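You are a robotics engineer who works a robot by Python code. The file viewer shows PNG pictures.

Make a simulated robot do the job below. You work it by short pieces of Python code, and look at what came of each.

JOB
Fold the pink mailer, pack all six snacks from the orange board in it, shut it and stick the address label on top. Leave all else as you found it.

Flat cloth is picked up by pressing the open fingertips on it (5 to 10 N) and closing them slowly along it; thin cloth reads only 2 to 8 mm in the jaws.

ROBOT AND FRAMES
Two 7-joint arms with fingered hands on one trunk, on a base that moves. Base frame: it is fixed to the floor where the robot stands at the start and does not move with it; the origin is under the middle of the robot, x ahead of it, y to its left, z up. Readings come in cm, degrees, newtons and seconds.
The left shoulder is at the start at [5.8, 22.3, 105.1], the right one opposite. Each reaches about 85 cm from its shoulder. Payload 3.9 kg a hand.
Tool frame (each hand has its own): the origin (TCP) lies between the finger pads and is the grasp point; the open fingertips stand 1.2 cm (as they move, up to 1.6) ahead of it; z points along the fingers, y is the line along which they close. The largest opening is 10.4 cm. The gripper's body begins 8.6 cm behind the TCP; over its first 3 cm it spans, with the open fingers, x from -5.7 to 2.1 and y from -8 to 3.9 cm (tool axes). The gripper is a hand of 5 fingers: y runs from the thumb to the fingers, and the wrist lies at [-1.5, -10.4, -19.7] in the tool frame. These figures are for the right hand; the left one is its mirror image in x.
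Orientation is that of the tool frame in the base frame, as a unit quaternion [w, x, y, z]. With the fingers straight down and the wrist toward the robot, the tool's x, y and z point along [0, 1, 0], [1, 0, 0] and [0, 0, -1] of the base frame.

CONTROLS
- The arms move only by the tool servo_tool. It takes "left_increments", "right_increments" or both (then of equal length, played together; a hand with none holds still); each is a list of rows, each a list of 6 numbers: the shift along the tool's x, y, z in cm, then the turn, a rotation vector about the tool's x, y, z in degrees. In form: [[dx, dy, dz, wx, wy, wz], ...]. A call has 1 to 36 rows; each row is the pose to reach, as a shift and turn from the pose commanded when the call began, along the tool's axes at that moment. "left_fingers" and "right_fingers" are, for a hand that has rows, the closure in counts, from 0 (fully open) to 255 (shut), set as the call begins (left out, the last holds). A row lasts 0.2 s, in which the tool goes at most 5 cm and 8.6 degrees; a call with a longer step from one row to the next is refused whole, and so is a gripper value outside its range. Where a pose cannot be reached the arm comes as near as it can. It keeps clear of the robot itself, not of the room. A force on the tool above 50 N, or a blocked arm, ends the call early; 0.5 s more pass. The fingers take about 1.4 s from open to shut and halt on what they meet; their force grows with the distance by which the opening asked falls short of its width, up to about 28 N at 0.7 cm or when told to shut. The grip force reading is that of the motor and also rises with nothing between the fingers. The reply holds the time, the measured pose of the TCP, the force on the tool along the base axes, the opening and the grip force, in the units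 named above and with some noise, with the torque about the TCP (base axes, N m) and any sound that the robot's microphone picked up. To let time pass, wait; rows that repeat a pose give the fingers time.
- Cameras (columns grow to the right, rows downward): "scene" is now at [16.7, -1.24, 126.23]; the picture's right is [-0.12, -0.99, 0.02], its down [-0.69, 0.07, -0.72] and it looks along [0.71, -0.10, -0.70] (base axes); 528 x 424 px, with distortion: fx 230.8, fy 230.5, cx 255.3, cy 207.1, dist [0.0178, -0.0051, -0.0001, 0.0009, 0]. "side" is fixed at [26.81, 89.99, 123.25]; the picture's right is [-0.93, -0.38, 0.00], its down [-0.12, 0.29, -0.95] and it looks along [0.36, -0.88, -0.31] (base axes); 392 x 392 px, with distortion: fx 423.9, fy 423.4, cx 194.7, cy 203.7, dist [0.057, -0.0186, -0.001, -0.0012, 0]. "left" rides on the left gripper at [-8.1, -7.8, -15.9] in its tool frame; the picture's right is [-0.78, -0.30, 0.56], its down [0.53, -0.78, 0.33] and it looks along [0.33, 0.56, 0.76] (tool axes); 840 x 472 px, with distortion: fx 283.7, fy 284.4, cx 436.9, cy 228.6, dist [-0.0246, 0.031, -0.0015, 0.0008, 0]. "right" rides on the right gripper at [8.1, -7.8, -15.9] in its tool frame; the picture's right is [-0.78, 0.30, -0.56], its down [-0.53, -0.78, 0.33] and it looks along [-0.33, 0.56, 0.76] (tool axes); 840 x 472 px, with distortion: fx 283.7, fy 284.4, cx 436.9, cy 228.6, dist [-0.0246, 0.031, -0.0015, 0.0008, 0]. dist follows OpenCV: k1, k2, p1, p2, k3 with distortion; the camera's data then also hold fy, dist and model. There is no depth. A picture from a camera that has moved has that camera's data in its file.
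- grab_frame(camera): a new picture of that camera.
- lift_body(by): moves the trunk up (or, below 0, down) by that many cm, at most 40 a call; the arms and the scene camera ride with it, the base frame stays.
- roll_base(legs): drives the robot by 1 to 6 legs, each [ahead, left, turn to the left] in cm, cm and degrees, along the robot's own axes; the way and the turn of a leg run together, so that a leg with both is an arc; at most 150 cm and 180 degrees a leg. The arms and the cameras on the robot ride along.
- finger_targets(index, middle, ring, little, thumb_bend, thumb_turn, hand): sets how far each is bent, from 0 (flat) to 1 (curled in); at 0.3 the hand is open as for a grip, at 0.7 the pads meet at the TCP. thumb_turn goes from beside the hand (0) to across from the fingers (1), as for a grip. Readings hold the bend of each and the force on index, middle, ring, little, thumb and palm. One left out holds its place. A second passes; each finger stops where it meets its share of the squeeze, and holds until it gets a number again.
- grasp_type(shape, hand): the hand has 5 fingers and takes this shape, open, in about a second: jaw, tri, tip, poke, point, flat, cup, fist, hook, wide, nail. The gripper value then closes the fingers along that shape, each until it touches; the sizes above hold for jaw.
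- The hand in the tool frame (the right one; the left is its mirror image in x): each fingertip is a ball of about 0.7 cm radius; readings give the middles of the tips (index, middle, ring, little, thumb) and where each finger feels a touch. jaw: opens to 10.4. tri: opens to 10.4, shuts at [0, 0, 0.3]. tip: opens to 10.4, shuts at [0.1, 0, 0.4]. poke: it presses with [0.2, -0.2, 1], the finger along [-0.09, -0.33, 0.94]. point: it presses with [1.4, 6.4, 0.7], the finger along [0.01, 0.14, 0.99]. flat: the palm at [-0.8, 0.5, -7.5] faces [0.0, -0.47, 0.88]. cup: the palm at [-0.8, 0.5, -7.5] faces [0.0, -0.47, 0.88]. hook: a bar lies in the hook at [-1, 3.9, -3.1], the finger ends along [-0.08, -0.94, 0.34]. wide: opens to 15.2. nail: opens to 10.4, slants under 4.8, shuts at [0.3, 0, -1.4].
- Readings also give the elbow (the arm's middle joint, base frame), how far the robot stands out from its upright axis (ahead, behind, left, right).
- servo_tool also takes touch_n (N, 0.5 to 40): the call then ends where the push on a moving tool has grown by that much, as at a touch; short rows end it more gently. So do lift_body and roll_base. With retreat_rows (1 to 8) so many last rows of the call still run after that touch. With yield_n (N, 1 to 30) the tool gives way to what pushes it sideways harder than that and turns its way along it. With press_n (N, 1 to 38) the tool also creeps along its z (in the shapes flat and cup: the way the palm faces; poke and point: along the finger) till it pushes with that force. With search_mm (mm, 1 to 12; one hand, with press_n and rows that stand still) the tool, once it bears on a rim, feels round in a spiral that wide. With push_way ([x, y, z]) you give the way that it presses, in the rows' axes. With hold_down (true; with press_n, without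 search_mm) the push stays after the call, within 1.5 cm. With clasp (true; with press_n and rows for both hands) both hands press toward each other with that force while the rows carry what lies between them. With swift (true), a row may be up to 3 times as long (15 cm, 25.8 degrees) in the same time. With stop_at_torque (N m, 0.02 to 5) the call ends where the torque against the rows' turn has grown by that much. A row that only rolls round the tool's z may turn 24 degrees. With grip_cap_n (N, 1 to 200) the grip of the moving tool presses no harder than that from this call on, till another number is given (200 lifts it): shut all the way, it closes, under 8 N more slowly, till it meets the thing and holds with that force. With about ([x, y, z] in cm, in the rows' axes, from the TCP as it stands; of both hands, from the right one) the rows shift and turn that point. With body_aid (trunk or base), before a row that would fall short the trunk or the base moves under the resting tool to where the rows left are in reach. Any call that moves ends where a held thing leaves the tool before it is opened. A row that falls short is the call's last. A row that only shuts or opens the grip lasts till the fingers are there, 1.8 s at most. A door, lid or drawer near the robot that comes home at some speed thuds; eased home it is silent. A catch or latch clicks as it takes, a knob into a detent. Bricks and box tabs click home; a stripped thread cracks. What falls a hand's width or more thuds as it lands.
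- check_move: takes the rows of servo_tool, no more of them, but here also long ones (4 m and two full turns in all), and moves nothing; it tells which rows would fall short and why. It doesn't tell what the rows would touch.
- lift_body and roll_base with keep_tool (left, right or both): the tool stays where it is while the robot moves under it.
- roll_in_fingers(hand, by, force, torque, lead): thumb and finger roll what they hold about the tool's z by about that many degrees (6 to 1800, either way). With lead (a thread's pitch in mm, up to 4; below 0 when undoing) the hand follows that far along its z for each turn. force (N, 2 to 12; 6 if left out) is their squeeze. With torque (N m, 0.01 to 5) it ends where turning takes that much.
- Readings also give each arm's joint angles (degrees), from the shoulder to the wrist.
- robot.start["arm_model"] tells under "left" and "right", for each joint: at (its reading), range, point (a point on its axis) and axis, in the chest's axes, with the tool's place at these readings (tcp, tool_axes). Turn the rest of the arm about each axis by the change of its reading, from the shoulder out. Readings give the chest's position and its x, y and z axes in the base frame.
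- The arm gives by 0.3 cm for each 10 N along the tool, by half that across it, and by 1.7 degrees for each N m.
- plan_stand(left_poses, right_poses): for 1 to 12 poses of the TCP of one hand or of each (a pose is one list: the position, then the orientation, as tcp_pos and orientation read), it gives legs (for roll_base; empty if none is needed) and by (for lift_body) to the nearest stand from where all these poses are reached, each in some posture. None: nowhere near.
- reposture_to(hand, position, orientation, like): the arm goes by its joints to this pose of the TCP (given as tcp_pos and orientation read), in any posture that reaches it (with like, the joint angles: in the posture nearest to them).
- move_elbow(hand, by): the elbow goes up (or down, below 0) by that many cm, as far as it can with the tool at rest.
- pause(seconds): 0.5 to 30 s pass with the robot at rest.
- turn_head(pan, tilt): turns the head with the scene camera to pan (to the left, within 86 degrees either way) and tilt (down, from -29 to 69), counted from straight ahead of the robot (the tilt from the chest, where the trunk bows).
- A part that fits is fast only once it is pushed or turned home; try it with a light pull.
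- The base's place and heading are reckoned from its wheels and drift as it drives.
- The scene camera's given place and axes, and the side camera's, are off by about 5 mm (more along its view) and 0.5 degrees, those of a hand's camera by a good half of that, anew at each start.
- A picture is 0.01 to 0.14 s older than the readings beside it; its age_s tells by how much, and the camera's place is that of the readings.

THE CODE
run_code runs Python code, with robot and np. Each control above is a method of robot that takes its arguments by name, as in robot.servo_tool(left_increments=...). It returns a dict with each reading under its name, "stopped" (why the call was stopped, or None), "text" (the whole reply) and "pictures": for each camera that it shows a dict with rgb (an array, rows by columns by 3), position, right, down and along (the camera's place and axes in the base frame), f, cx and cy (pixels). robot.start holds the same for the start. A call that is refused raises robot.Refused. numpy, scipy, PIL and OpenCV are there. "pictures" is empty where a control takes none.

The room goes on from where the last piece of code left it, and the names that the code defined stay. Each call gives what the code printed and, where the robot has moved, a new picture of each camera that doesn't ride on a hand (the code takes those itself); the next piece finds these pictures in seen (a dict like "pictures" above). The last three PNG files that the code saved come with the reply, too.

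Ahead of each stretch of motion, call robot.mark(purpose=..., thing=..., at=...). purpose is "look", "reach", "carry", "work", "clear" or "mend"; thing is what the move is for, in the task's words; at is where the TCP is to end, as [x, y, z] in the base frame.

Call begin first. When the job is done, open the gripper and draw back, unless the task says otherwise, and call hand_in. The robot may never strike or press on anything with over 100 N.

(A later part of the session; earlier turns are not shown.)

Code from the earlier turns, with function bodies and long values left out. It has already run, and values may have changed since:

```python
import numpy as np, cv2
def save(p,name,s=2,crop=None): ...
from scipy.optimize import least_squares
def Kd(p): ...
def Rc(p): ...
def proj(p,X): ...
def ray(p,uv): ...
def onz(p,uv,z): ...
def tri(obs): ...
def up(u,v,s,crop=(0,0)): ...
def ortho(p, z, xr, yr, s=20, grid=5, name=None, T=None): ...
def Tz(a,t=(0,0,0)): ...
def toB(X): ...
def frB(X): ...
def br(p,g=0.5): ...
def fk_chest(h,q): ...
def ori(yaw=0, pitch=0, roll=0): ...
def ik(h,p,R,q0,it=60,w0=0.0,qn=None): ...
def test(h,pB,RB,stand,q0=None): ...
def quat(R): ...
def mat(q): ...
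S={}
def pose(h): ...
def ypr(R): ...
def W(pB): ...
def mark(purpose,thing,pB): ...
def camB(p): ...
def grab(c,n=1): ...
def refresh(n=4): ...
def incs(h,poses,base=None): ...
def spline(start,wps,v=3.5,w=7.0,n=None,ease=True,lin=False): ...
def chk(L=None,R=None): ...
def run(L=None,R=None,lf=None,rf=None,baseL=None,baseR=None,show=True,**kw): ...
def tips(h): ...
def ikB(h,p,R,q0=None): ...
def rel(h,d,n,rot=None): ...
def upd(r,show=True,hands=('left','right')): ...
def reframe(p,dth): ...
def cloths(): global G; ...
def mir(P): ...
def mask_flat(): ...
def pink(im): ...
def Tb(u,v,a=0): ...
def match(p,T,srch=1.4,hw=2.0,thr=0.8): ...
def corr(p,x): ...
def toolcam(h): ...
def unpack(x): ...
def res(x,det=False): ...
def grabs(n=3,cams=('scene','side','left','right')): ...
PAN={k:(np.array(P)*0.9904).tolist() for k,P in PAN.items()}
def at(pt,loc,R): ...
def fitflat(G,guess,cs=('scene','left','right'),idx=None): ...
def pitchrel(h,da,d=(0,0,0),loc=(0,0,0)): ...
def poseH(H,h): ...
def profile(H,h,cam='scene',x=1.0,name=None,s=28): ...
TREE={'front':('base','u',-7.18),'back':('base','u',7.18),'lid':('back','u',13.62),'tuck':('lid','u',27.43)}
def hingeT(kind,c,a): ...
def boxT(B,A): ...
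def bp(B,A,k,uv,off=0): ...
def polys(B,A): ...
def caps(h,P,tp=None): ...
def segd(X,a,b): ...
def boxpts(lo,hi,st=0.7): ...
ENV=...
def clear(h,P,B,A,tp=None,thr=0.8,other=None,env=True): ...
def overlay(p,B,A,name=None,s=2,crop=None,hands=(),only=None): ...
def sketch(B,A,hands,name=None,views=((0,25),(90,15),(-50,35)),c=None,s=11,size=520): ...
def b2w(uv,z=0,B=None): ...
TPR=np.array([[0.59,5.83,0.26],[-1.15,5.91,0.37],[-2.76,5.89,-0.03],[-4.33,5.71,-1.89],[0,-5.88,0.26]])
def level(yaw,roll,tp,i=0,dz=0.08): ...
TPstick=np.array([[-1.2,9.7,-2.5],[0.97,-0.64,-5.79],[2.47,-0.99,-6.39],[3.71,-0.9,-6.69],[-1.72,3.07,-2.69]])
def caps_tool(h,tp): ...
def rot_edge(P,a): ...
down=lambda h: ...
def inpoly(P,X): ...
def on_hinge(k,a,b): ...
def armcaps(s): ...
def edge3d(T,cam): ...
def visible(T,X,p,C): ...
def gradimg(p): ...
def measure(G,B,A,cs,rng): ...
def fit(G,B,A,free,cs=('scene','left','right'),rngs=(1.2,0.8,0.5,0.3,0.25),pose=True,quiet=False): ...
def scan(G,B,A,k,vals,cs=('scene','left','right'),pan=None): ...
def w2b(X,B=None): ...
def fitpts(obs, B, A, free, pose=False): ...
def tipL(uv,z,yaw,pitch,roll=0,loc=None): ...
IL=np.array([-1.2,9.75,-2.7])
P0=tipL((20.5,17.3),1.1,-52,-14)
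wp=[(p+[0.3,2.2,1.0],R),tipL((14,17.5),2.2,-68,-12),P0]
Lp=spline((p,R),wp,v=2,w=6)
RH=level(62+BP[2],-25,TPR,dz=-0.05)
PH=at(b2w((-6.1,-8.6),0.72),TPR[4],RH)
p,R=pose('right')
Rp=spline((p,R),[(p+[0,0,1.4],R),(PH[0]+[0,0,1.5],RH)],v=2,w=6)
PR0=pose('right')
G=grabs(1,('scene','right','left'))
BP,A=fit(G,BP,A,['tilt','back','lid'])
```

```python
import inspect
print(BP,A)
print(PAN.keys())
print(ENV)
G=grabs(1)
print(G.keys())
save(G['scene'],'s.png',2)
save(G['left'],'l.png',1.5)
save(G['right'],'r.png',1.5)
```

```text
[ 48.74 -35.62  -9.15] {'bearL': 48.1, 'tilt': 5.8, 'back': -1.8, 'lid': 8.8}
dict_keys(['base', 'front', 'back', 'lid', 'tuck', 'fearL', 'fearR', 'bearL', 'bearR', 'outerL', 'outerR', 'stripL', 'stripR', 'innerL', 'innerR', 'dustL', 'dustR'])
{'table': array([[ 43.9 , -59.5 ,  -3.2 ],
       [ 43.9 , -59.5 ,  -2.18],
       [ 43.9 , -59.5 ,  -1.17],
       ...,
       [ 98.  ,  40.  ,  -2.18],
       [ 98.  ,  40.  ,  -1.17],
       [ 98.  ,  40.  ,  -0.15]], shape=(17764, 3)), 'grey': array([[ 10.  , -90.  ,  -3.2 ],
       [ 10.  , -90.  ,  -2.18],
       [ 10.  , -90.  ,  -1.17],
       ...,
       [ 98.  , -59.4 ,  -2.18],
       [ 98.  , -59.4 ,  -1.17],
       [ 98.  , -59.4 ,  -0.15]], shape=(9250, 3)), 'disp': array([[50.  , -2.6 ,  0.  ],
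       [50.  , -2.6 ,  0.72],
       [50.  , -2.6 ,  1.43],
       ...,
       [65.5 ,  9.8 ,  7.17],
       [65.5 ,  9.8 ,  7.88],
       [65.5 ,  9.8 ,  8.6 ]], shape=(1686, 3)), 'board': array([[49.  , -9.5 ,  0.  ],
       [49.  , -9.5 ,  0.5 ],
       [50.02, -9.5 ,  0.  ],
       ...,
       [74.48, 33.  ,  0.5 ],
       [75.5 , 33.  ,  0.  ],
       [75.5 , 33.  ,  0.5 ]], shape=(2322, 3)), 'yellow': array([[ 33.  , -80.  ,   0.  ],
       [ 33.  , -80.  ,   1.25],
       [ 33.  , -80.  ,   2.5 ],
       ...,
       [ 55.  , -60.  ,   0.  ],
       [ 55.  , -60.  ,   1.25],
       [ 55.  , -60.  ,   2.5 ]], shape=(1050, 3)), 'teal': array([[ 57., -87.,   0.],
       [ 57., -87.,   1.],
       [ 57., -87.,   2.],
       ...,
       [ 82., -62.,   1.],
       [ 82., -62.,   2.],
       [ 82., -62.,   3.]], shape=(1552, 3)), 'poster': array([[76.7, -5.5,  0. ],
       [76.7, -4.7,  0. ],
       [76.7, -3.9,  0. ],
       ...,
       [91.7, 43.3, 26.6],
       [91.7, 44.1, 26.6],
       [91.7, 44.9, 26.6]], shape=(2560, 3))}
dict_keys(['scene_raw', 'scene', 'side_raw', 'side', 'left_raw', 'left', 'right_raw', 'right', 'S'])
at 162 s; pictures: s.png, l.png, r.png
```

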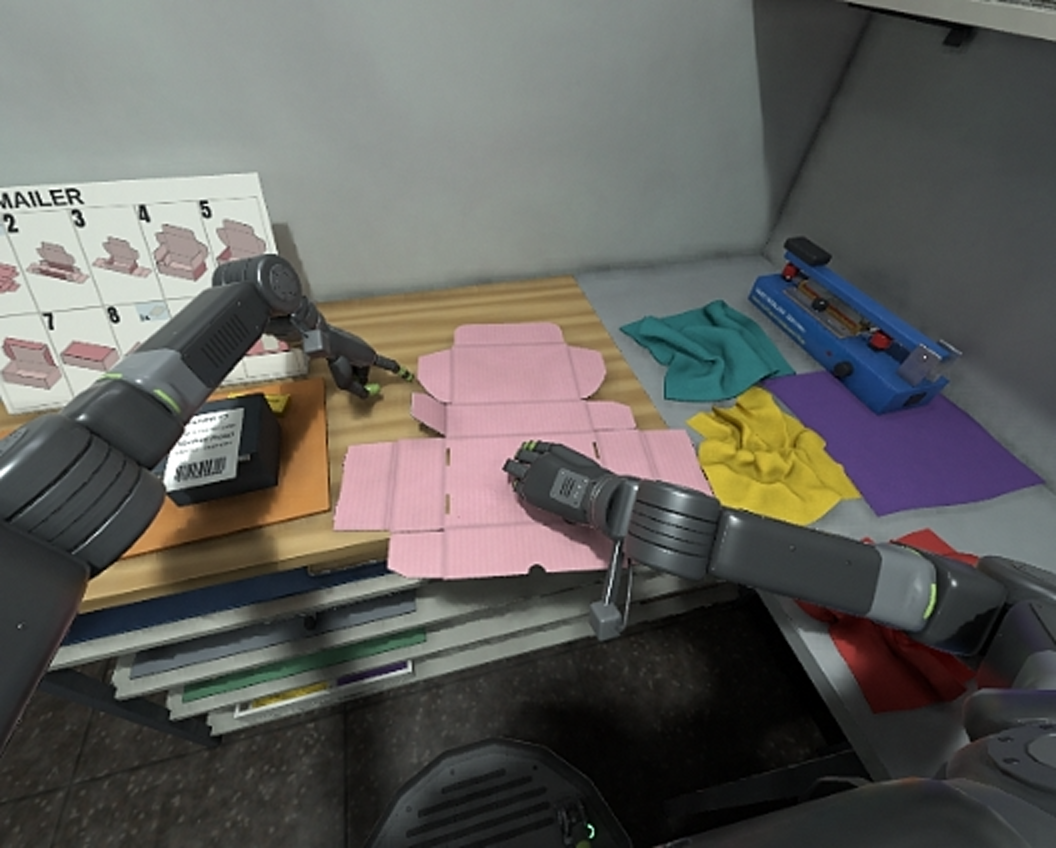

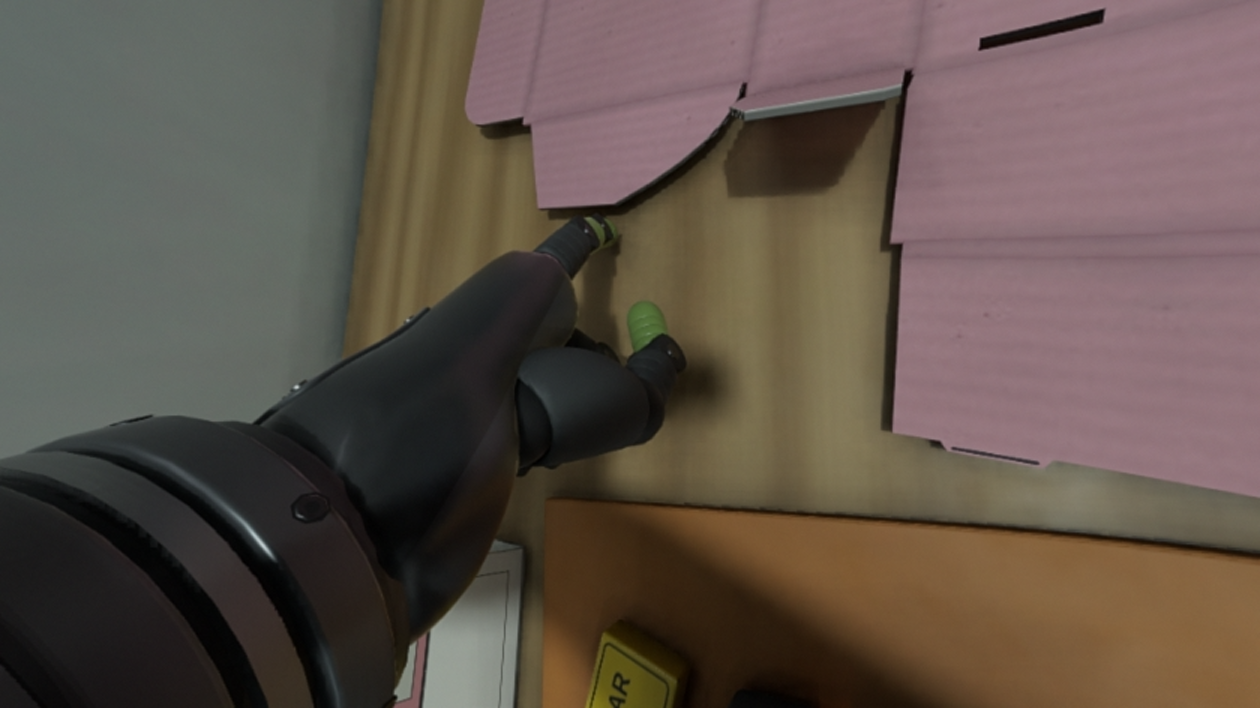

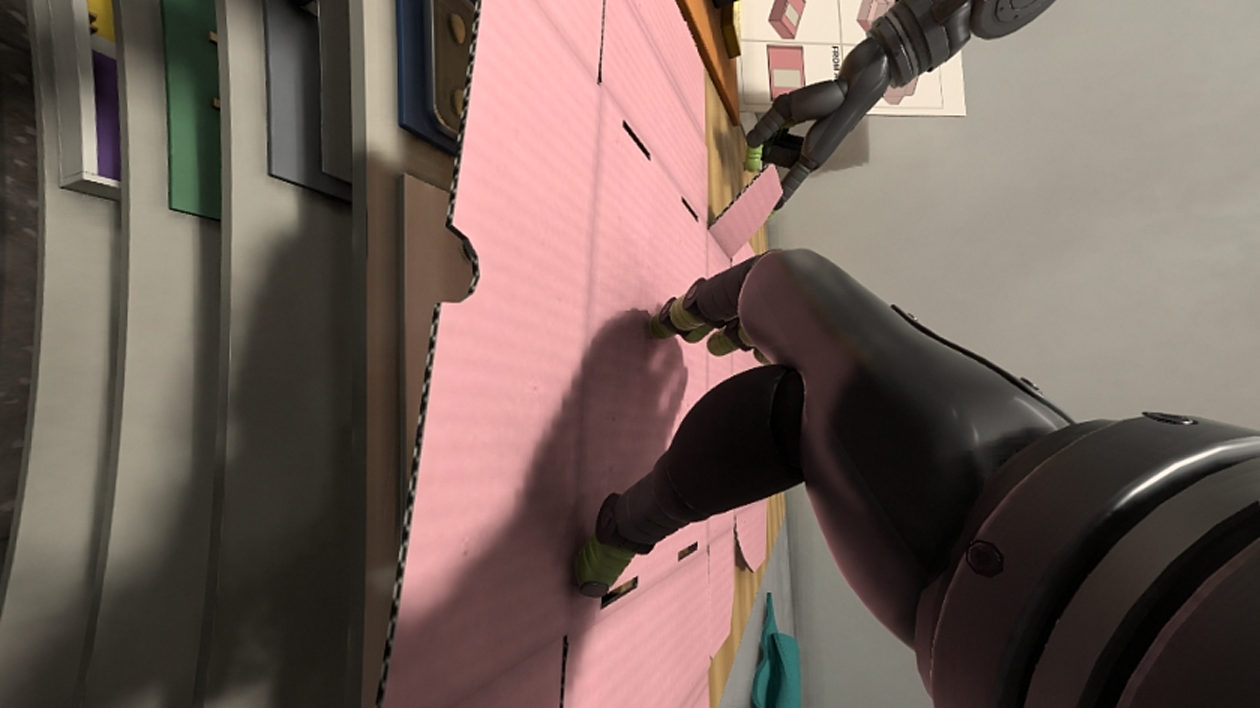

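```python
print(S.keys())
print(S['text'])
print(PR0, P0)
print(tips('right'),tips('left'))
print(PAN['dustL'],TREE)
```

```text
dict_keys(['stopped', 'text', 'time', 'left_tcp_pos', 'left_orientation', 'left_force', 'left_moment', 'left_finger_gap', 'left_grip_force', 'left_shape', 'left_bend', 'left_finger forces', 'left_fingertips', 'left_joint angles', 'left_elbow', 'right_tcp_pos', 'right_orientation', 'right_force', 'right_moment', 'right_finger_gap', 'right_grip_force', 'right_shape', 'right_bend', 'right_finger forces', 'right_fingertips', 'right_joint angles', 'right_elbow', 'trunk travel left (down, up)', 'robot x, y, heading', 'stands out', 'chest position', 'chest axes', 'head pan, tilt', "right joints allow a turn about the tool's z of", 'right_touch', 'stopped in row 7 (right hand)', 'right_still pressing with', 'stopped in row 8 (right hand)', "left joints allow a turn about the tool's z of", 'stopped in row 9 (right hand)', 'left_mean force', 'right_mean force', 'left_touch', 'stopped in row 5 (left hand)', 'left_still pressing with', 'stopped in row 6 (right hand)', 'stopped in row 4 (right hand)'])
time: 158.5
left_tcp_pos: [68.96, 2.52, 84.93]
left_orientation: [-0.11, 0.929, 0.349, -0.044]
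left_force: [-0.2, -0.1, -0.4]
left_moment: [-0.01, -0.02, -0.02]
left_finger_gap: 5.08
left_grip_force: 0.1
left_shape: fingers
left_bend: [0.0, 1.0, 1.0, 1.0, 0.98, 0.87]
left_finger forces: [0.0, 0.1, 0.1, 0.0, 0.0, 0.0]
left_fingertips: [[-1.15, 9.57, -2.42], [0.97, -0.64, -5.79], [2.47, -0.99, -6.39], [3.71, -0.9, -6.69], [-1.72, 3.07, -2.69]]
left_joint angles: [78.2, 5.7, -65.5, 30.0, 79.0, -70.9, -42.8]
left_elbow: [36.36, 10.83, 108.4]
right_tcp_pos: [51.68, -27.86, 85.3]
right_orientation: [0.289, 0.212, 0.934, -0.006]
right_force: [0.3, 2.6, 7.3]
right_still pressing with: 7
right_moment: [-0.13, 0.09, 0.02]
right_finger_gap: 9.71
right_grip_force: 0.0
right_shape: jaw
right_bend: [0.38, 0.3, 0.3, 0.3, 0.05, 0.99]
right_finger forces: [1.9, 0.0, 0.0, 0.1, 5.5, 0.1]
right_fingertips: [[0.63, 4.62, 0.59], [-1.12, 5.99, 0.4], [-2.78, 5.99, 0.09], [-4.3, 5.75, -1.85], [-0.19, -6.09, -0.01]]
right_touch: [[0.9, 5.14, 1.23], -, -, -, [0.07, -6.12, 0.46]]
right_joint angles: [27.3, 54.3, -51.2, 135.6, 13.0, -62.1, 9.3]
right_elbow: [30.06, -64.1, 97.93]
right joints allow a turn about the tool's z of: [130.0, -260.0]
trunk travel left (down, up): [-27.6, 11.5]
robot x, y, heading: [8.1, -20.21, 12.5]
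stands out: [72.0, 38.0, 31.3, 55.5]
chest position: [6.64, -20.27, 116.12]
chest axes: [[0.9748, 0.2171, -0.0505], [-0.2174, 0.9761, 0.0004], [0.0494, 0.0106, 0.9987]]
head pan, tilt: [-14.0, 43.9]
(array([ 44.74, -38.11,   1.21]), array([[-0.72,  0.6 ,  0.34],
       [ 0.55,  0.8 , -0.24],
       [-0.42,  0.01, -0.91]])) (array([ 67.81, -12.19,   0.84]), array([[ 0.88,  0.47, -0.12],
       [ 0.48, -0.85,  0.21],
       [ 0.  , -0.24, -0.97]]))
[[ 47.05 -34.44   0.78]
 [ 48.88 -34.25   2.04]
 [ 49.8  -35.07   3.2 ]
 [ 49.67 -35.61   5.61]
 [ 41.01 -43.34   0.53]] [[ 71.62 -21.61   0.84]
 [ 69.11 -12.57   6.5 ]
 [ 70.34 -11.68   7.16]
 [ 71.5  -11.22   7.43]
 [ 68.12 -16.4    2.63]]
[[13.816079999999998, 10.20112], [14.16272, 11.488639999999998], [15.25216, 12.8752], [17.13392, 14.3608], [19.60992, 15.786976], [25.057119999999998, 15.786976], [26.83984, 10.20112]] {'front': ('base', 'u', -7.18), 'back': ('base', 'u', 7.18), 'lid': ('back', 'u', 13.62), 'tuck': ('lid', 'u', 27.43), 'fearL': ('front', 'v', 11.0), 'bearL': ('back', 'v', 11.0), 'dustL': ('lid', 'v', 10.2), 'outerL': ('base', 'v', 11.29), 'stripL': ('outerL', 'v', 17.83), 'innerL': ('stripL', 'v', 18.52), 'fearR': ('front', 'v', -11.0), 'bearR': ('back', 'v', -11.0), 'dustR': ('lid', 'v', -10.2), 'outerR': ('base', 'v', -11.29), 'stripR': ('outerR', 'v', -17.83), 'innerR': ('stripR', 'v', -18.52)}
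at 162 s; pictures: none, as the robot has not moved
```

```python
G=grabs(4)
A={'bearL':48.1,'tilt':4,'back':-2,'lid':-1}
B1,A1=fit(G,BP,A,['tilt','back','lid','tuck','bearL','front','outerL','outerR'],rngs=(0.6,0.4,0.3,0.25))
for q in [(19.6,15.8),(25,15.8),(17.1,14.4)]: print(bp(B1,A1,'dustL',q))
overlay(G['left'],B1,A1,'l.png',3,(270,0,700,230))
overlay(G['scene'],B1,A1,'s.png',5,(150,140,370,300))
overlay(G['right'],B1,A1,'r.png',2.5,(240,0,640,472))
```

```text
fit [ 48.71 -35.58  -9.09] {'tilt': 2.6, 'back': -0.3, 'lid': -0.8, 'tuck': 0.9, 'bearL': 48.9, 'front': -3.6, 'outerL': 0.3, 'outerR': 1.2} [('scene', 294, 294, 0.93), ('left', 108, 109, 0.93), ('right', 127, 131, 0.93)] med 0.17
[ 70.52 -23.07   1.16]
[ 75.86 -23.92   1.3 ]
[ 67.84 -24.06   1.09]
at 162 s; pictures: l.png, s.png, r.png
```

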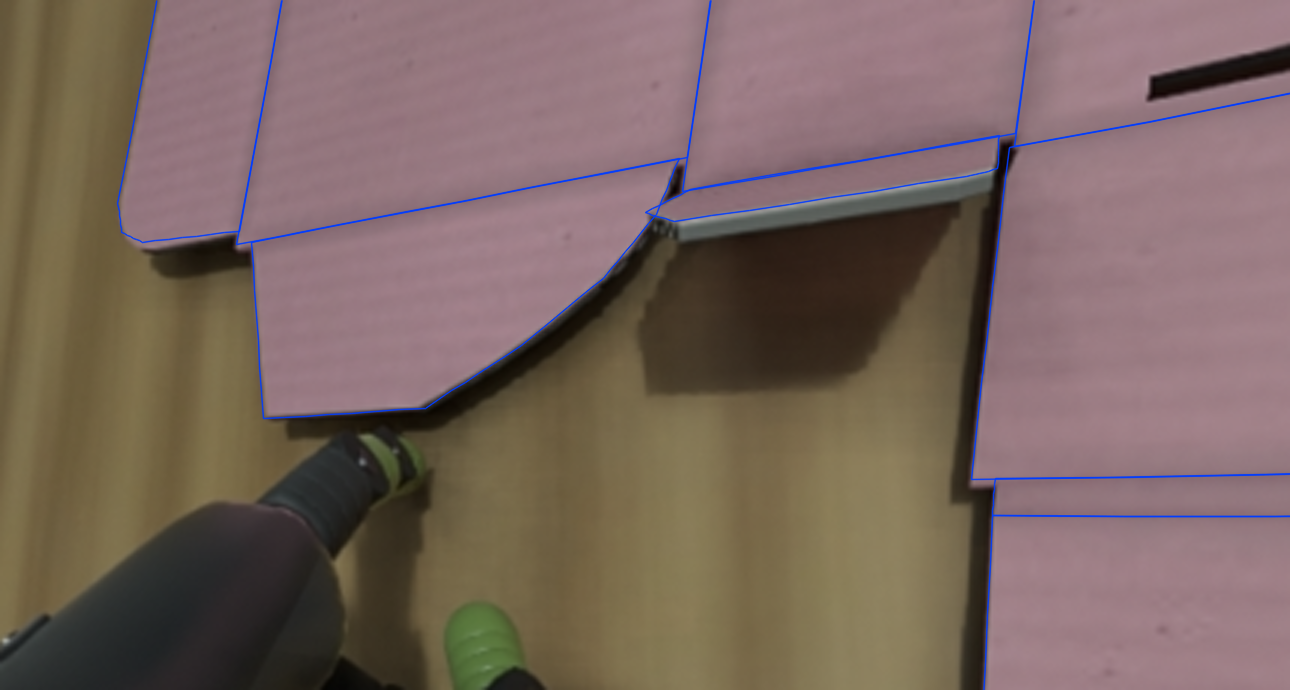

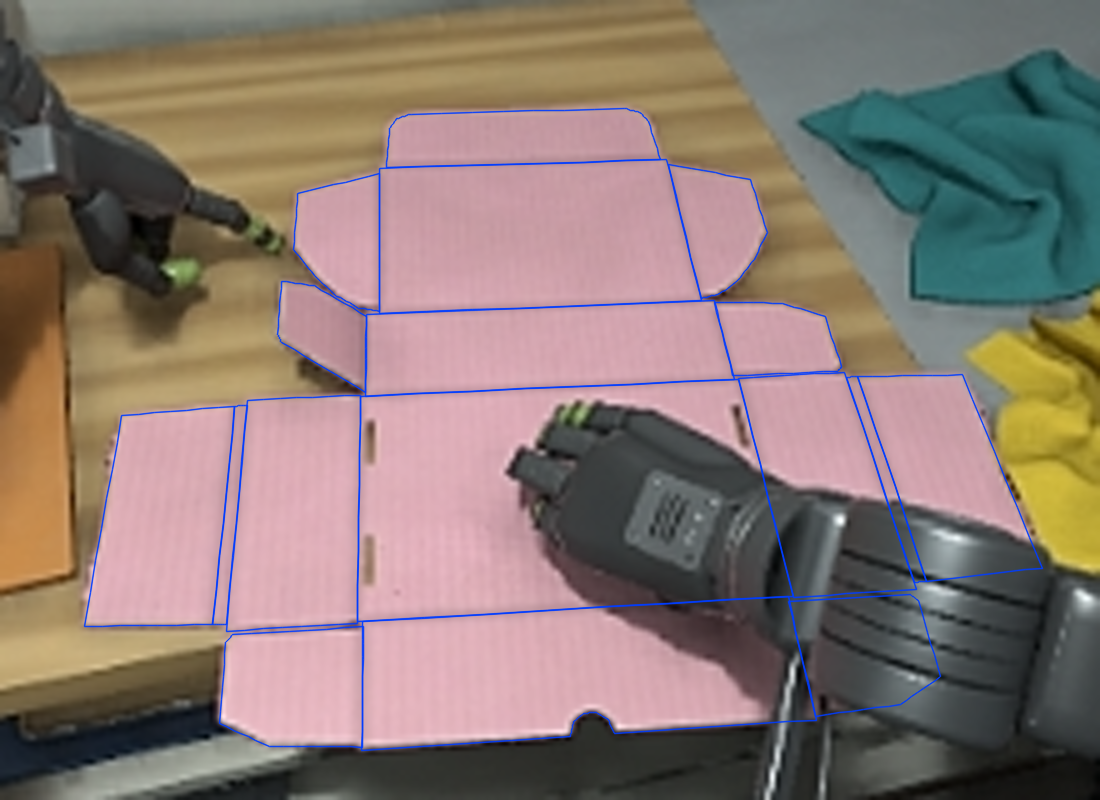

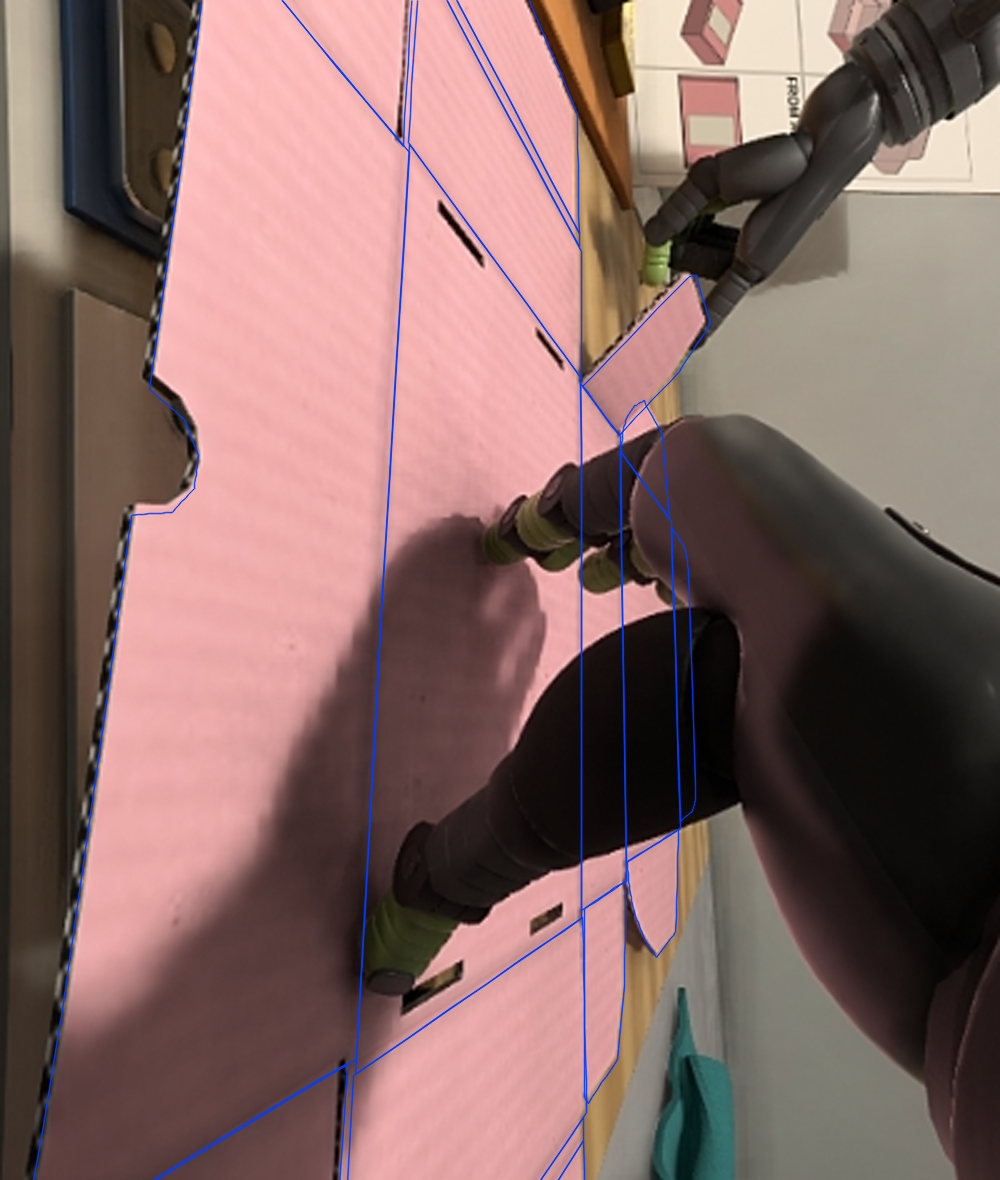

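```python
BP,A=B1,A1
P=pose('right')
rows=[rot_edge(P,a) for a in (2,4.5,7,7)]
print(clear('right',rows[-1],BP,dict(A,tilt=9)))
chk(R=rows)
mark('work','pink mailer',rows[-1][0])
run(R=rows,press_n=7,push_way=down('right'),hold_down=True)
print(tips('right'))
G=grabs(3)
A2=dict(A,tilt=8)
A2['tilt']=scan(G,BP,A2,'tilt',np.arange(2,14,0.5),pan=list(PAN))
B1,A1=fit(G,BP,A2,['tilt','back','lid','tuck','bearL','front','outerL','outerR'],rngs=(0.8,0.5,0.3,0.25))
for q in [(19.6,15.8),(25,15.8),(17.1,14.4)]: print(bp(B1,A1,'dustL',q))
overlay(G['left'],B1,A1,'l.png',3,(270,0,700,230))
overlay(G['scene'],B1,A1,'s.png',5,(150,140,370,300))
```

```text
{'base:thumb2': -0.29, 'base:index2': -0.18, 'front:thumb2': 0.08, 'table:index2': 0.59}
every row is in reach
right fingertips at the last pose, as now bent (base frame): [[53.4, -23.2, 85.2], [54.8, -22.9, 86.5], [55.8, -23.6, 87.7], [55.4, -24.3, 90.1], [49.1, -33.5, 84.0]]
t 163.0 stopped: None
   right_still pressing with : 7
   right_touch : [[1.0, 6.04, 0.79], None, None, None, [0.15, -6.15, 0.32]]
  left B [ 67.87 -12.41   0.74] ypr [-61.22 -13.65  -0.39] F [-0.11  0.43  0.4 ] gap 5.08 ff [0.1, 0.0, 0.0, 0.0, 0.1, 0.0] q [ 78.   6. -66.  30.  79. -71. -43.]
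  right B [ 44.38 -38.26   1.04] ypr [ 46.13  13.59 -38.07] F [0.23 0.56 5.5 ] gap 10.03 ff [0.4, 0.0, 0.1, 0.0, 3.8, 0.0] q [ 21.  55. -51. 137.  -0. -57.  12.]
[[ 47.62 -33.02   1.55]
 [ 48.66 -34.17   2.53]
 [ 49.42 -35.     3.79]
 [ 48.99 -35.54   6.17]
 [ 40.78 -43.25   0.03]]
scan tilt 11.5 0.95
fit [ 48.7  -35.61  -9.14] {'tilt': 12.0, 'back': -0.8, 'lid': -0.6, 'tuck': 0.4, 'bearL': 48.2, 'front': -5.1, 'outerL': -0.1, 'outerR': 3.1} [('scene', 303, 303, 0.97), ('left', 89, 89, 0.97), ('right', 133, 137, 0.91)] med 0.2
[ 69.97 -23.12   5.41]
[ 75.21 -23.98   6.38]
[ 67.33 -24.11   4.91]
at 163 s; pictures: scene, side, l.png, s.png
```

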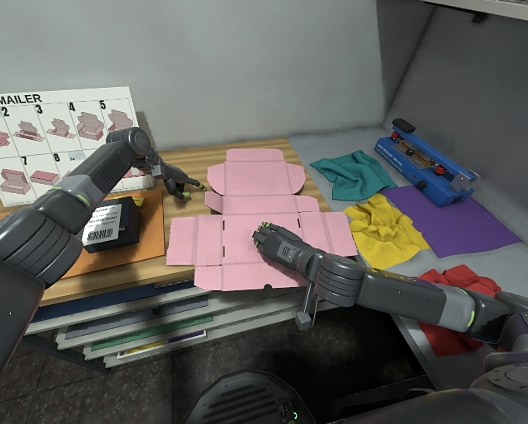

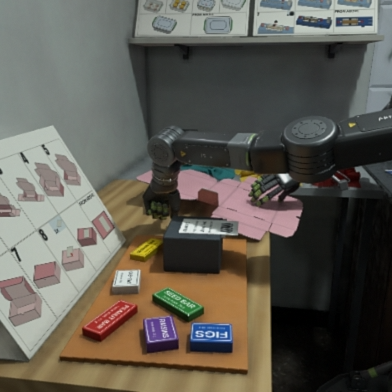

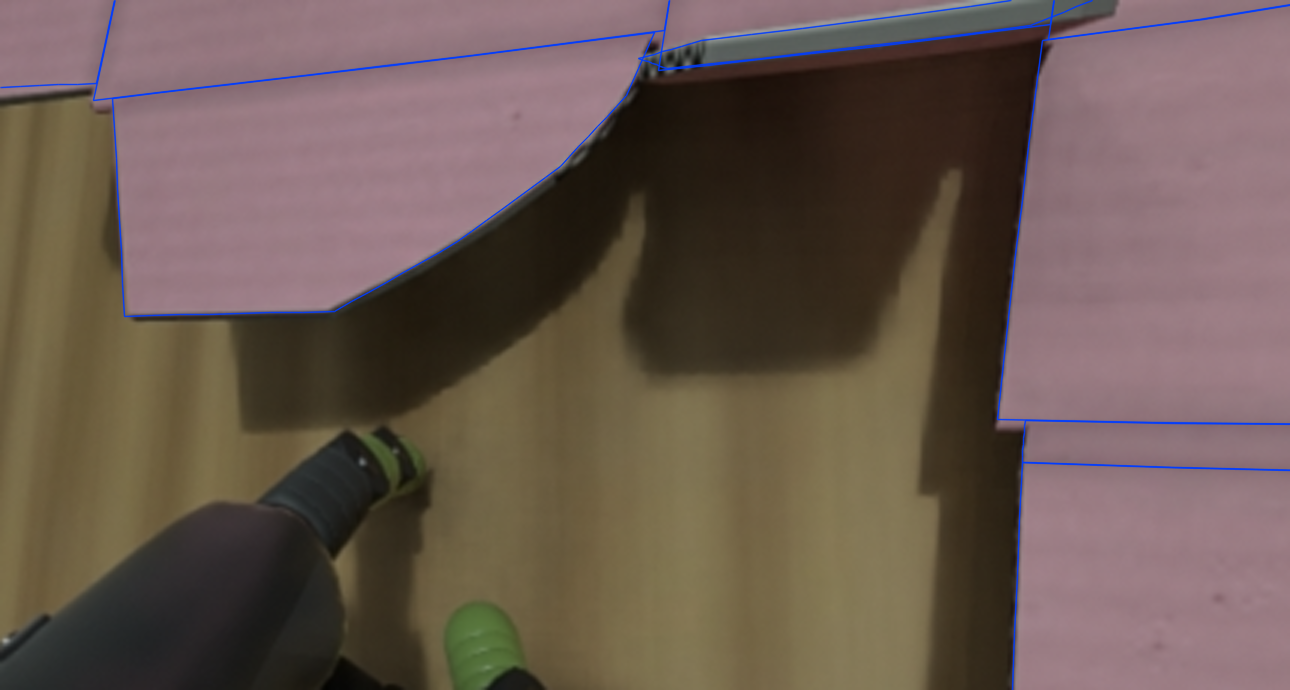

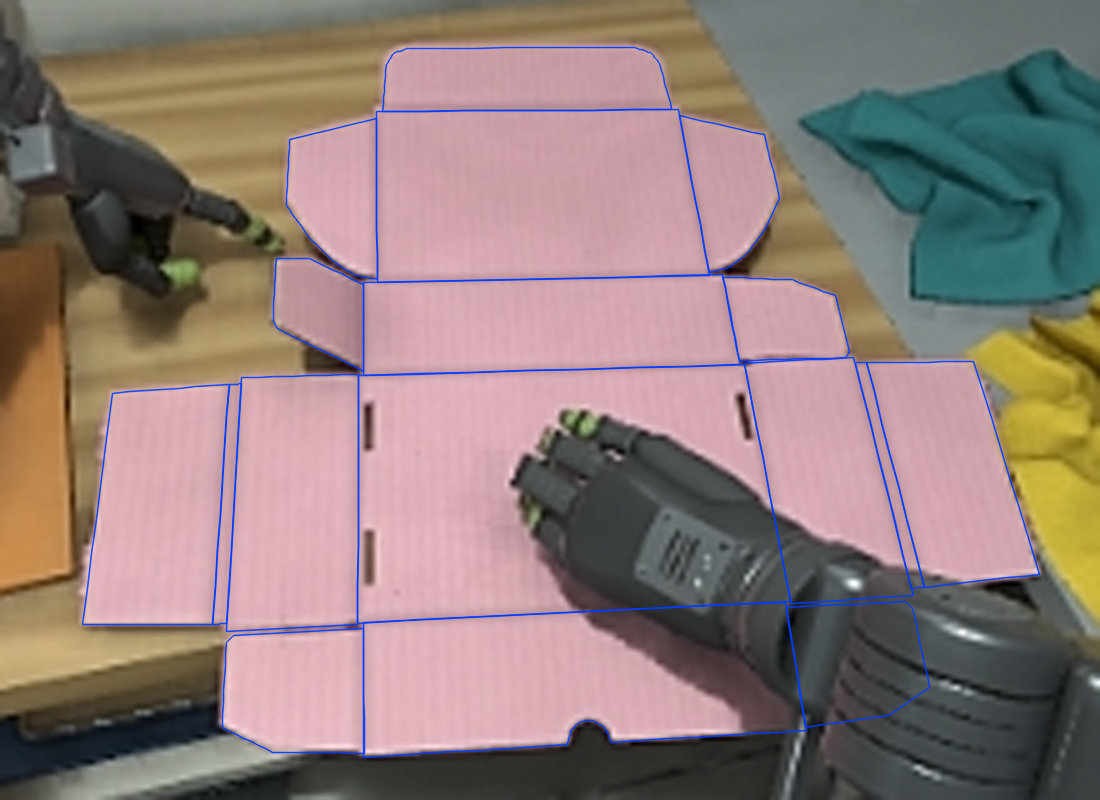

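```python
BP,A=B1,A1
def arcL(th,r,v,yaw,pitch,roll=0,B=None,hu=7.18,off=0.95):
    t=np.radians(th)
    u=hu+r*np.cos(t)+off*np.sin(t); z=0.1+r*np.sin(t)-off*np.cos(t)
    return at(b2w((u,v),z,B),IL,ori(yaw+(BP if B is None else B)[2],pitch,roll))
PA=tipL((20.3,12.6),2.3,-60,0)
print(clear('left',PA,BP,A,thr=1.0), ikB('left',*PA)[:3])
W_=[(22,13.2,12.3,-64,6),(35,12.5,11.5,-72,15),(50,11.3,10.5,-82,20),(70,9.5,9.5,-92,20),(90,8.3,9,-98,15),(105,8,9,-100,12),(118,8,9,-100,10)]
q=None
for w in W_:
    P=arcL(*w);a=dict(bearL=48,back=w[0]-3,lid=5,dustL=8)
    q,ep,er,pts=ikB('left',*P,q0=q)
    print(w,P[0],np.round(q),round(ep,2),round(er,2),'wr',pts[-2] if 0 else '',clear('left',P,BP,a,thr=1.0,other=caps('right',PR0,TPR)))
    print('     R',clear('right',PR0,BP,a,tp=TPR,thr=1.0,env=False))
sketch(BP,dict(bearL=48,back=115,lid=5),[caps('left',arcL(*W_[-1])),caps('right',PR0,TPR)],'k.png')
```

```text
{'dustL:index1': -0.15, 'dustL:index2': 0.03, 'table:thumb1': 0.99} (array([ 73.89,   4.94, -58.9 ,  29.39,  86.02, -64.14, -57.01]), np.float64(0.00086639543331968), np.float64(0.0027289347638757276))
(22, 13.2, 12.3, -64, 6) [ 68.59 -17.25   0.46] [ 73.   5. -55.  27.  91. -65. -66.] 0.0 0.01 wr  {'dustL:index2': -0.76, 'dustL:index1': -0.34}
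     R {'base:index2': -0.04, 'base:thumb2': -0.02, 'front:thumb2': 0.41, 'base:middle2': 0.6}
(35, 12.5, 11.5, -72, 15) [ 68.1  -18.31   1.36] [ 76.   0. -46.  12.  97. -71. -86.] 0.02 0.05 wr  {'dustL:index1': -0.8, 'dustL:index2': -0.72, 'lid:index2': 0.85}
     R {'base:index2': -0.04, 'base:thumb2': -0.02, 'front:thumb2': 0.41, 'base:middle2': 0.6}
(50, 11.3, 10.5, -82, 20) [ 66.71 -19.44   2.27] [ 74.   2. -43.  17.  99. -78. -91.] 1.23 0.93 wr  {'dustL:index1': -0.7, 'dustL:index2': -0.42, 'lid:index2': 0.1}
     R {'base:index2': -0.04, 'base:thumb2': -0.02, 'front:thumb2': 0.41, 'base:middle2': 0.6}
(70, 9.5, 9.5, -92, 20) [ 64.15 -20.18   2.83] [ 74.   1. -44.  17.  99. -86. -95.] 1.37 1.18 wr  {'lid:index2': -0.15, 'dustL:index2': -0.15, 'dustL:index1': -0.01}
     R {'base:index2': -0.04, 'base:thumb2': -0.02, 'front:thumb2': 0.41, 'base:middle2': 0.6}
(90, 8.3, 9, -98, 15) [ 61.87 -20.04   3.27] [  79.   -4.  -47.    8.   96.  -91. -101.] 0.16 0.53 wr  {'lid:index2': -0.23, 'dustL:index2': -0.1, 'dustL:index1': 0.53, 'back:index2': 0.79}
     R {'base:index2': -0.04, 'base:thumb2': -0.02, 'front:thumb2': 0.41, 'base:middle2': 0.6}
(105, 8, 9, -100, 12) [ 60.15 -19.6    3.41] [ 73.   3. -48.  30.  95. -91. -90.] 0.0 0.0 wr  {'lid:index2': -0.33, 'dustL:index2': -0.06, 'back:index2': 0.48, 'dustL:index1': 0.94}
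     R {'base:index2': -0.04, 'base:thumb2': -0.02, 'front:thumb2': 0.41, 'base:middle2': 0.6}
(118, 8, 9, -100, 10) [ 58.46 -19.17   3.26] [ 69.   8. -49.  43.  94. -90. -83.] 0.0 0.0 wr  {'lid:index2': -0.4, 'dustL:index2': -0.05, 'back:index2': 0.47}
     R {'base:index2': -0.04, 'base:thumb2': -0.02, 'front:thumb2': 0.41, 'base:middle2': 0.6}
at 163 s; pictures: k.png
```

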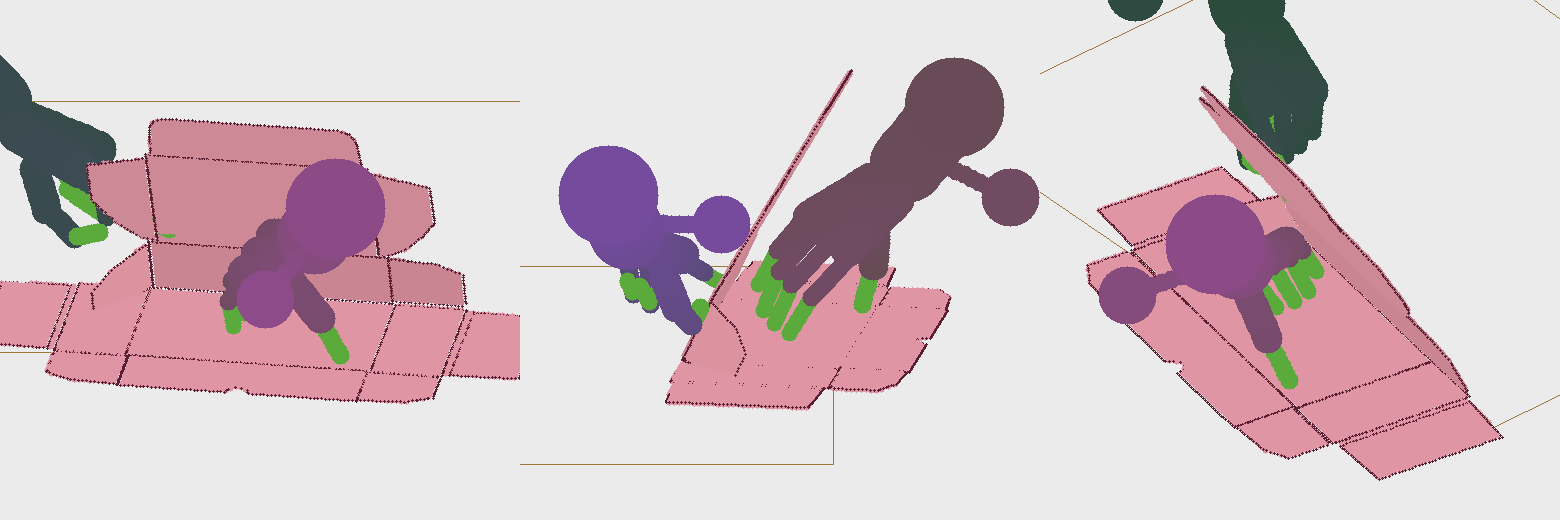

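```python
W_=[(22,13.2,12.6,-61,4),(35,12.6,12,-65,9),(50,11.5,11,-72,11),(70,9.7,10,-81,9),(90,8.4,9.3,-90,6),(105,8,9,-95,6),(118,8,9,-97,6)]
q=None
for w in W_:
    P=arcL(*w);a=dict(bearL=48,back=w[0]-3,lid=5,dustL=12)
    q,ep,er,pts=ikB('left',*P,q0=q)
    print(w,P[0],np.round(q),round(ep,2),round(er,2),clear('left',P,BP,a,thr=1.0,other=caps('right',PR0,TPR)))
rows=spline(pose('left'),[tipL((20.4,15.5),1.7,-56,-7),PA],v=2.5)
for P in rows: print(clear('left',P,BP,A,thr=0.8))
chk(L=rows)
mark('reach','pink mailer',rows[-1][0])
run(L=rows)
print(tips('left')[0],w2b(tips('left')[0]))
G=grabs(2)
overlay(G['left'],BP,A,'l.png',3,(270,0,700,300))
```

```text
(22, 13.2, 12.6, -61, 4) [ 68.11 -16.93   0.79] [ 72.   8. -57.  36.  88. -64. -57.] 0.0 0.0 {'dustL:index2': -0.82, 'dustL:index1': -0.5}
(35, 12.6, 12, -65, 9) [ 67.06 -17.44   2.36] [ 70.  11. -55.  42.  91. -65. -60.] 0.0 0.0 {'dustL:index1': -0.71, 'dustL:index2': -0.68}
(50, 11.5, 11, -72, 11) [ 65.34 -18.05   3.79] [ 70.  12. -53.  44.  94. -70. -65.] 0.0 0.0 {'dustL:index1': -0.74, 'dustL:index2': -0.72, 'lid:index2': 0.41}
(70, 9.7, 10, -81, 9) [ 62.75 -18.34   4.7 ] [ 71.  12. -54.  47.  96. -76. -68.] 0.0 0.0 {'dustL:index1': -0.78, 'dustL:index2': -0.47, 'lid:index2': -0.18}
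(90, 8.4, 9.3, -90, 6) [ 60.88 -18.62   4.8 ] [ 72.  11. -56.  46.  96. -82. -73.] 0.0 0.0 {'lid:index2': -0.26, 'dustL:index2': -0.25, 'dustL:index1': 0.22, 'back:index2': 0.9}
(105, 8, 9, -95, 6) [ 59.54 -18.85   4.37] [ 72.  11. -57.  47.  97. -85. -76.] 0.0 0.0 {'lid:index2': -0.34, 'dustL:index2': -0.11, 'back:index2': 0.49, 'dustL:index1': 0.86}
(118, 8, 9, -97, 6) [ 58.1  -18.69   3.91] [ 70.  13. -57.  52.  97. -85. -75.] 0.0 0.0 {'lid:index2': -0.4, 'dustL:index2': -0.06, 'back:index2': 0.48}
{'table:index2': 0.52}
{}
{'dustL:index1': 0.38, 'dustL:index2': 0.51}
{'dustL:index1': -0.15, 'dustL:index2': 0.03}
every row is in reach
left fingertips at the last pose, as now bent (base frame): [[74.7, -10.4, 86.3], [70.9, -0.6, 89.6], [72.0, 0.5, 90.2], [73.0, 1.1, 90.6], [70.7, -5.3, 86.6]]
t 164.3 stopped: None
   left_touch : [[-1.24, 6.39, -6.59], None, None, None, None]
   right_still pressing with : 7
   right_touch : [[0.93, 6.5, 0.78], None, None, None, [0.22, -6.4, 0.43]]
  left B [ 68.33 -16.87  -0.3 ] ypr [-69.2    0.18   0.19] F [-0.07  0.63  0.1 ] gap 5.08 ff [0.4, 0.0, 0.0, 0.1, 0.1, 0.1] q [ 73.   6. -58.  32.  85. -64. -56.]
  right B [ 44.23 -38.17   0.96] ypr [ 46.11  13.98 -38.09] F [-0.12  0.85  6.  ] gap 9.8 ff [2.4, 0.0, 0.0, 0.0, 3.2, 0.0] q [ 20.  55. -51. 136.  -1. -57.  13.]
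[ 70.64 -26.22   2.15] [20.18 12.76  2.15]
at 164 s; pictures: scene, side, l.png
```

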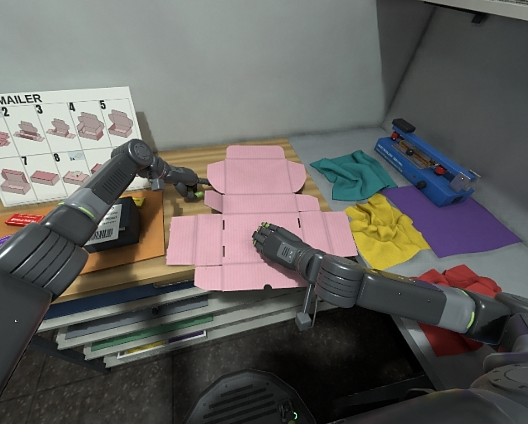

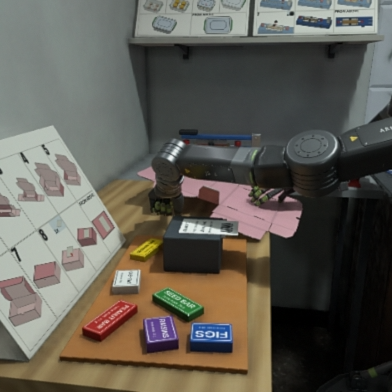

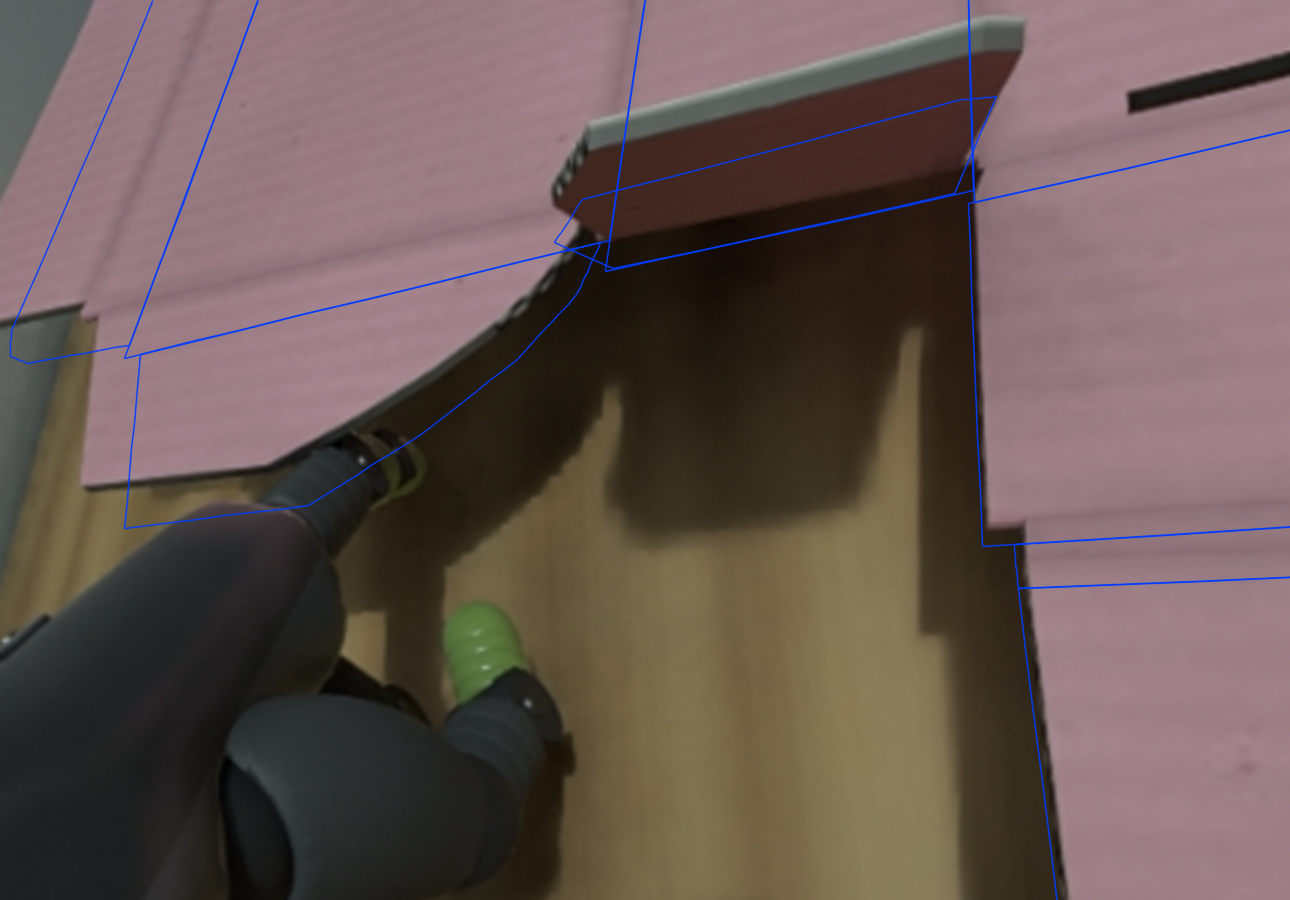

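```python
P=pose('right')
rows=[rot_edge(P,a) for a in (-3,-8,-13,-17,-17)]
print(ypr(rows[-1][1]),rows[-1][0],ypr(PR0[1]))
mark('work','pink mailer',rows[-1][0])
run(R=rows,press_n=15,push_way=down('right'),hold_down=True)
print(tips('right'),S['right_bend'])
G=grabs(3)
A2=dict(A,tilt=0,back=12,lid=4,dustL=5)
A2['back']=scan(G,BP,A2,'back',np.arange(2,24,1.))
B1,A1=fit(G,BP,A2,['tilt','back','lid','tuck','bearL','dustL','front','outerL','outerR'],rngs=(1.0,0.7,0.5,0.3,0.25))
overlay(G['left'],B1,A1,'l.png',3,(270,0,700,300))
overlay(G['scene'],B1,A1,'s.png',5,(150,130,370,300))
```

```text
[ 52.95   1.05 -25.1 ] [ 44.54 -38.17   0.81] [ 52.67   0.75 -24.79]
t 165.8 stopped: None
   left_touch : [[-1.49, 7.16, -5.29], None, None, None, None]
   right_still pressing with : 15
   right_touch : [[0.8, 6.23, 0.76], None, None, None, [0.42, -6.52, 0.4]]
  left B [ 68.19 -16.64  -0.28] ypr [-69.21   0.07   0.22] F [ 0.28  1.27 -1.9 ] gap 5.01 ff [2.6, 0.0, 0.0, 0.0, 0.1, 0.0] q [ 73.   6. -58.  32.  85. -64. -56.]
  right B [ 44.61 -38.07   0.92] ypr [ 52.26   2.97 -25.17] F [ 0.21  0.47 17.2 ] gap 9.9 ff [15.6, 0.0, 0.0, 0.1, 2.0, 0.0] q [ 33.  54. -50. 132.  28. -64.   6.]
[[ 47.69 -33.37   0.71]
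 [ 49.12 -33.97   1.32]
 [ 50.19 -34.82   2.3 ]
 [ 50.42 -35.43   4.69]
 [ 40.6  -43.16   0.79]] [0.33, 0.3, 0.3, 0.3, 0.17, 0.97]
scan back 10.0 0.91
fit [ 48.74 -35.63  -9.5 ] {'tilt': -0.1, 'back': 10.3, 'lid': 4.1, 'tuck': 2.2, 'bearL': 46.5, 'dustL': -19.8, 'front': -3.1, 'outerL': -0.2, 'outerR': 1.5} [('scene', 263, 268, 0.92), ('left', 103, 106, 0.93), ('right', 146, 146, 0.97)] med 0.14
at 166 s; pictures: scene, side, l.png, s.png
```

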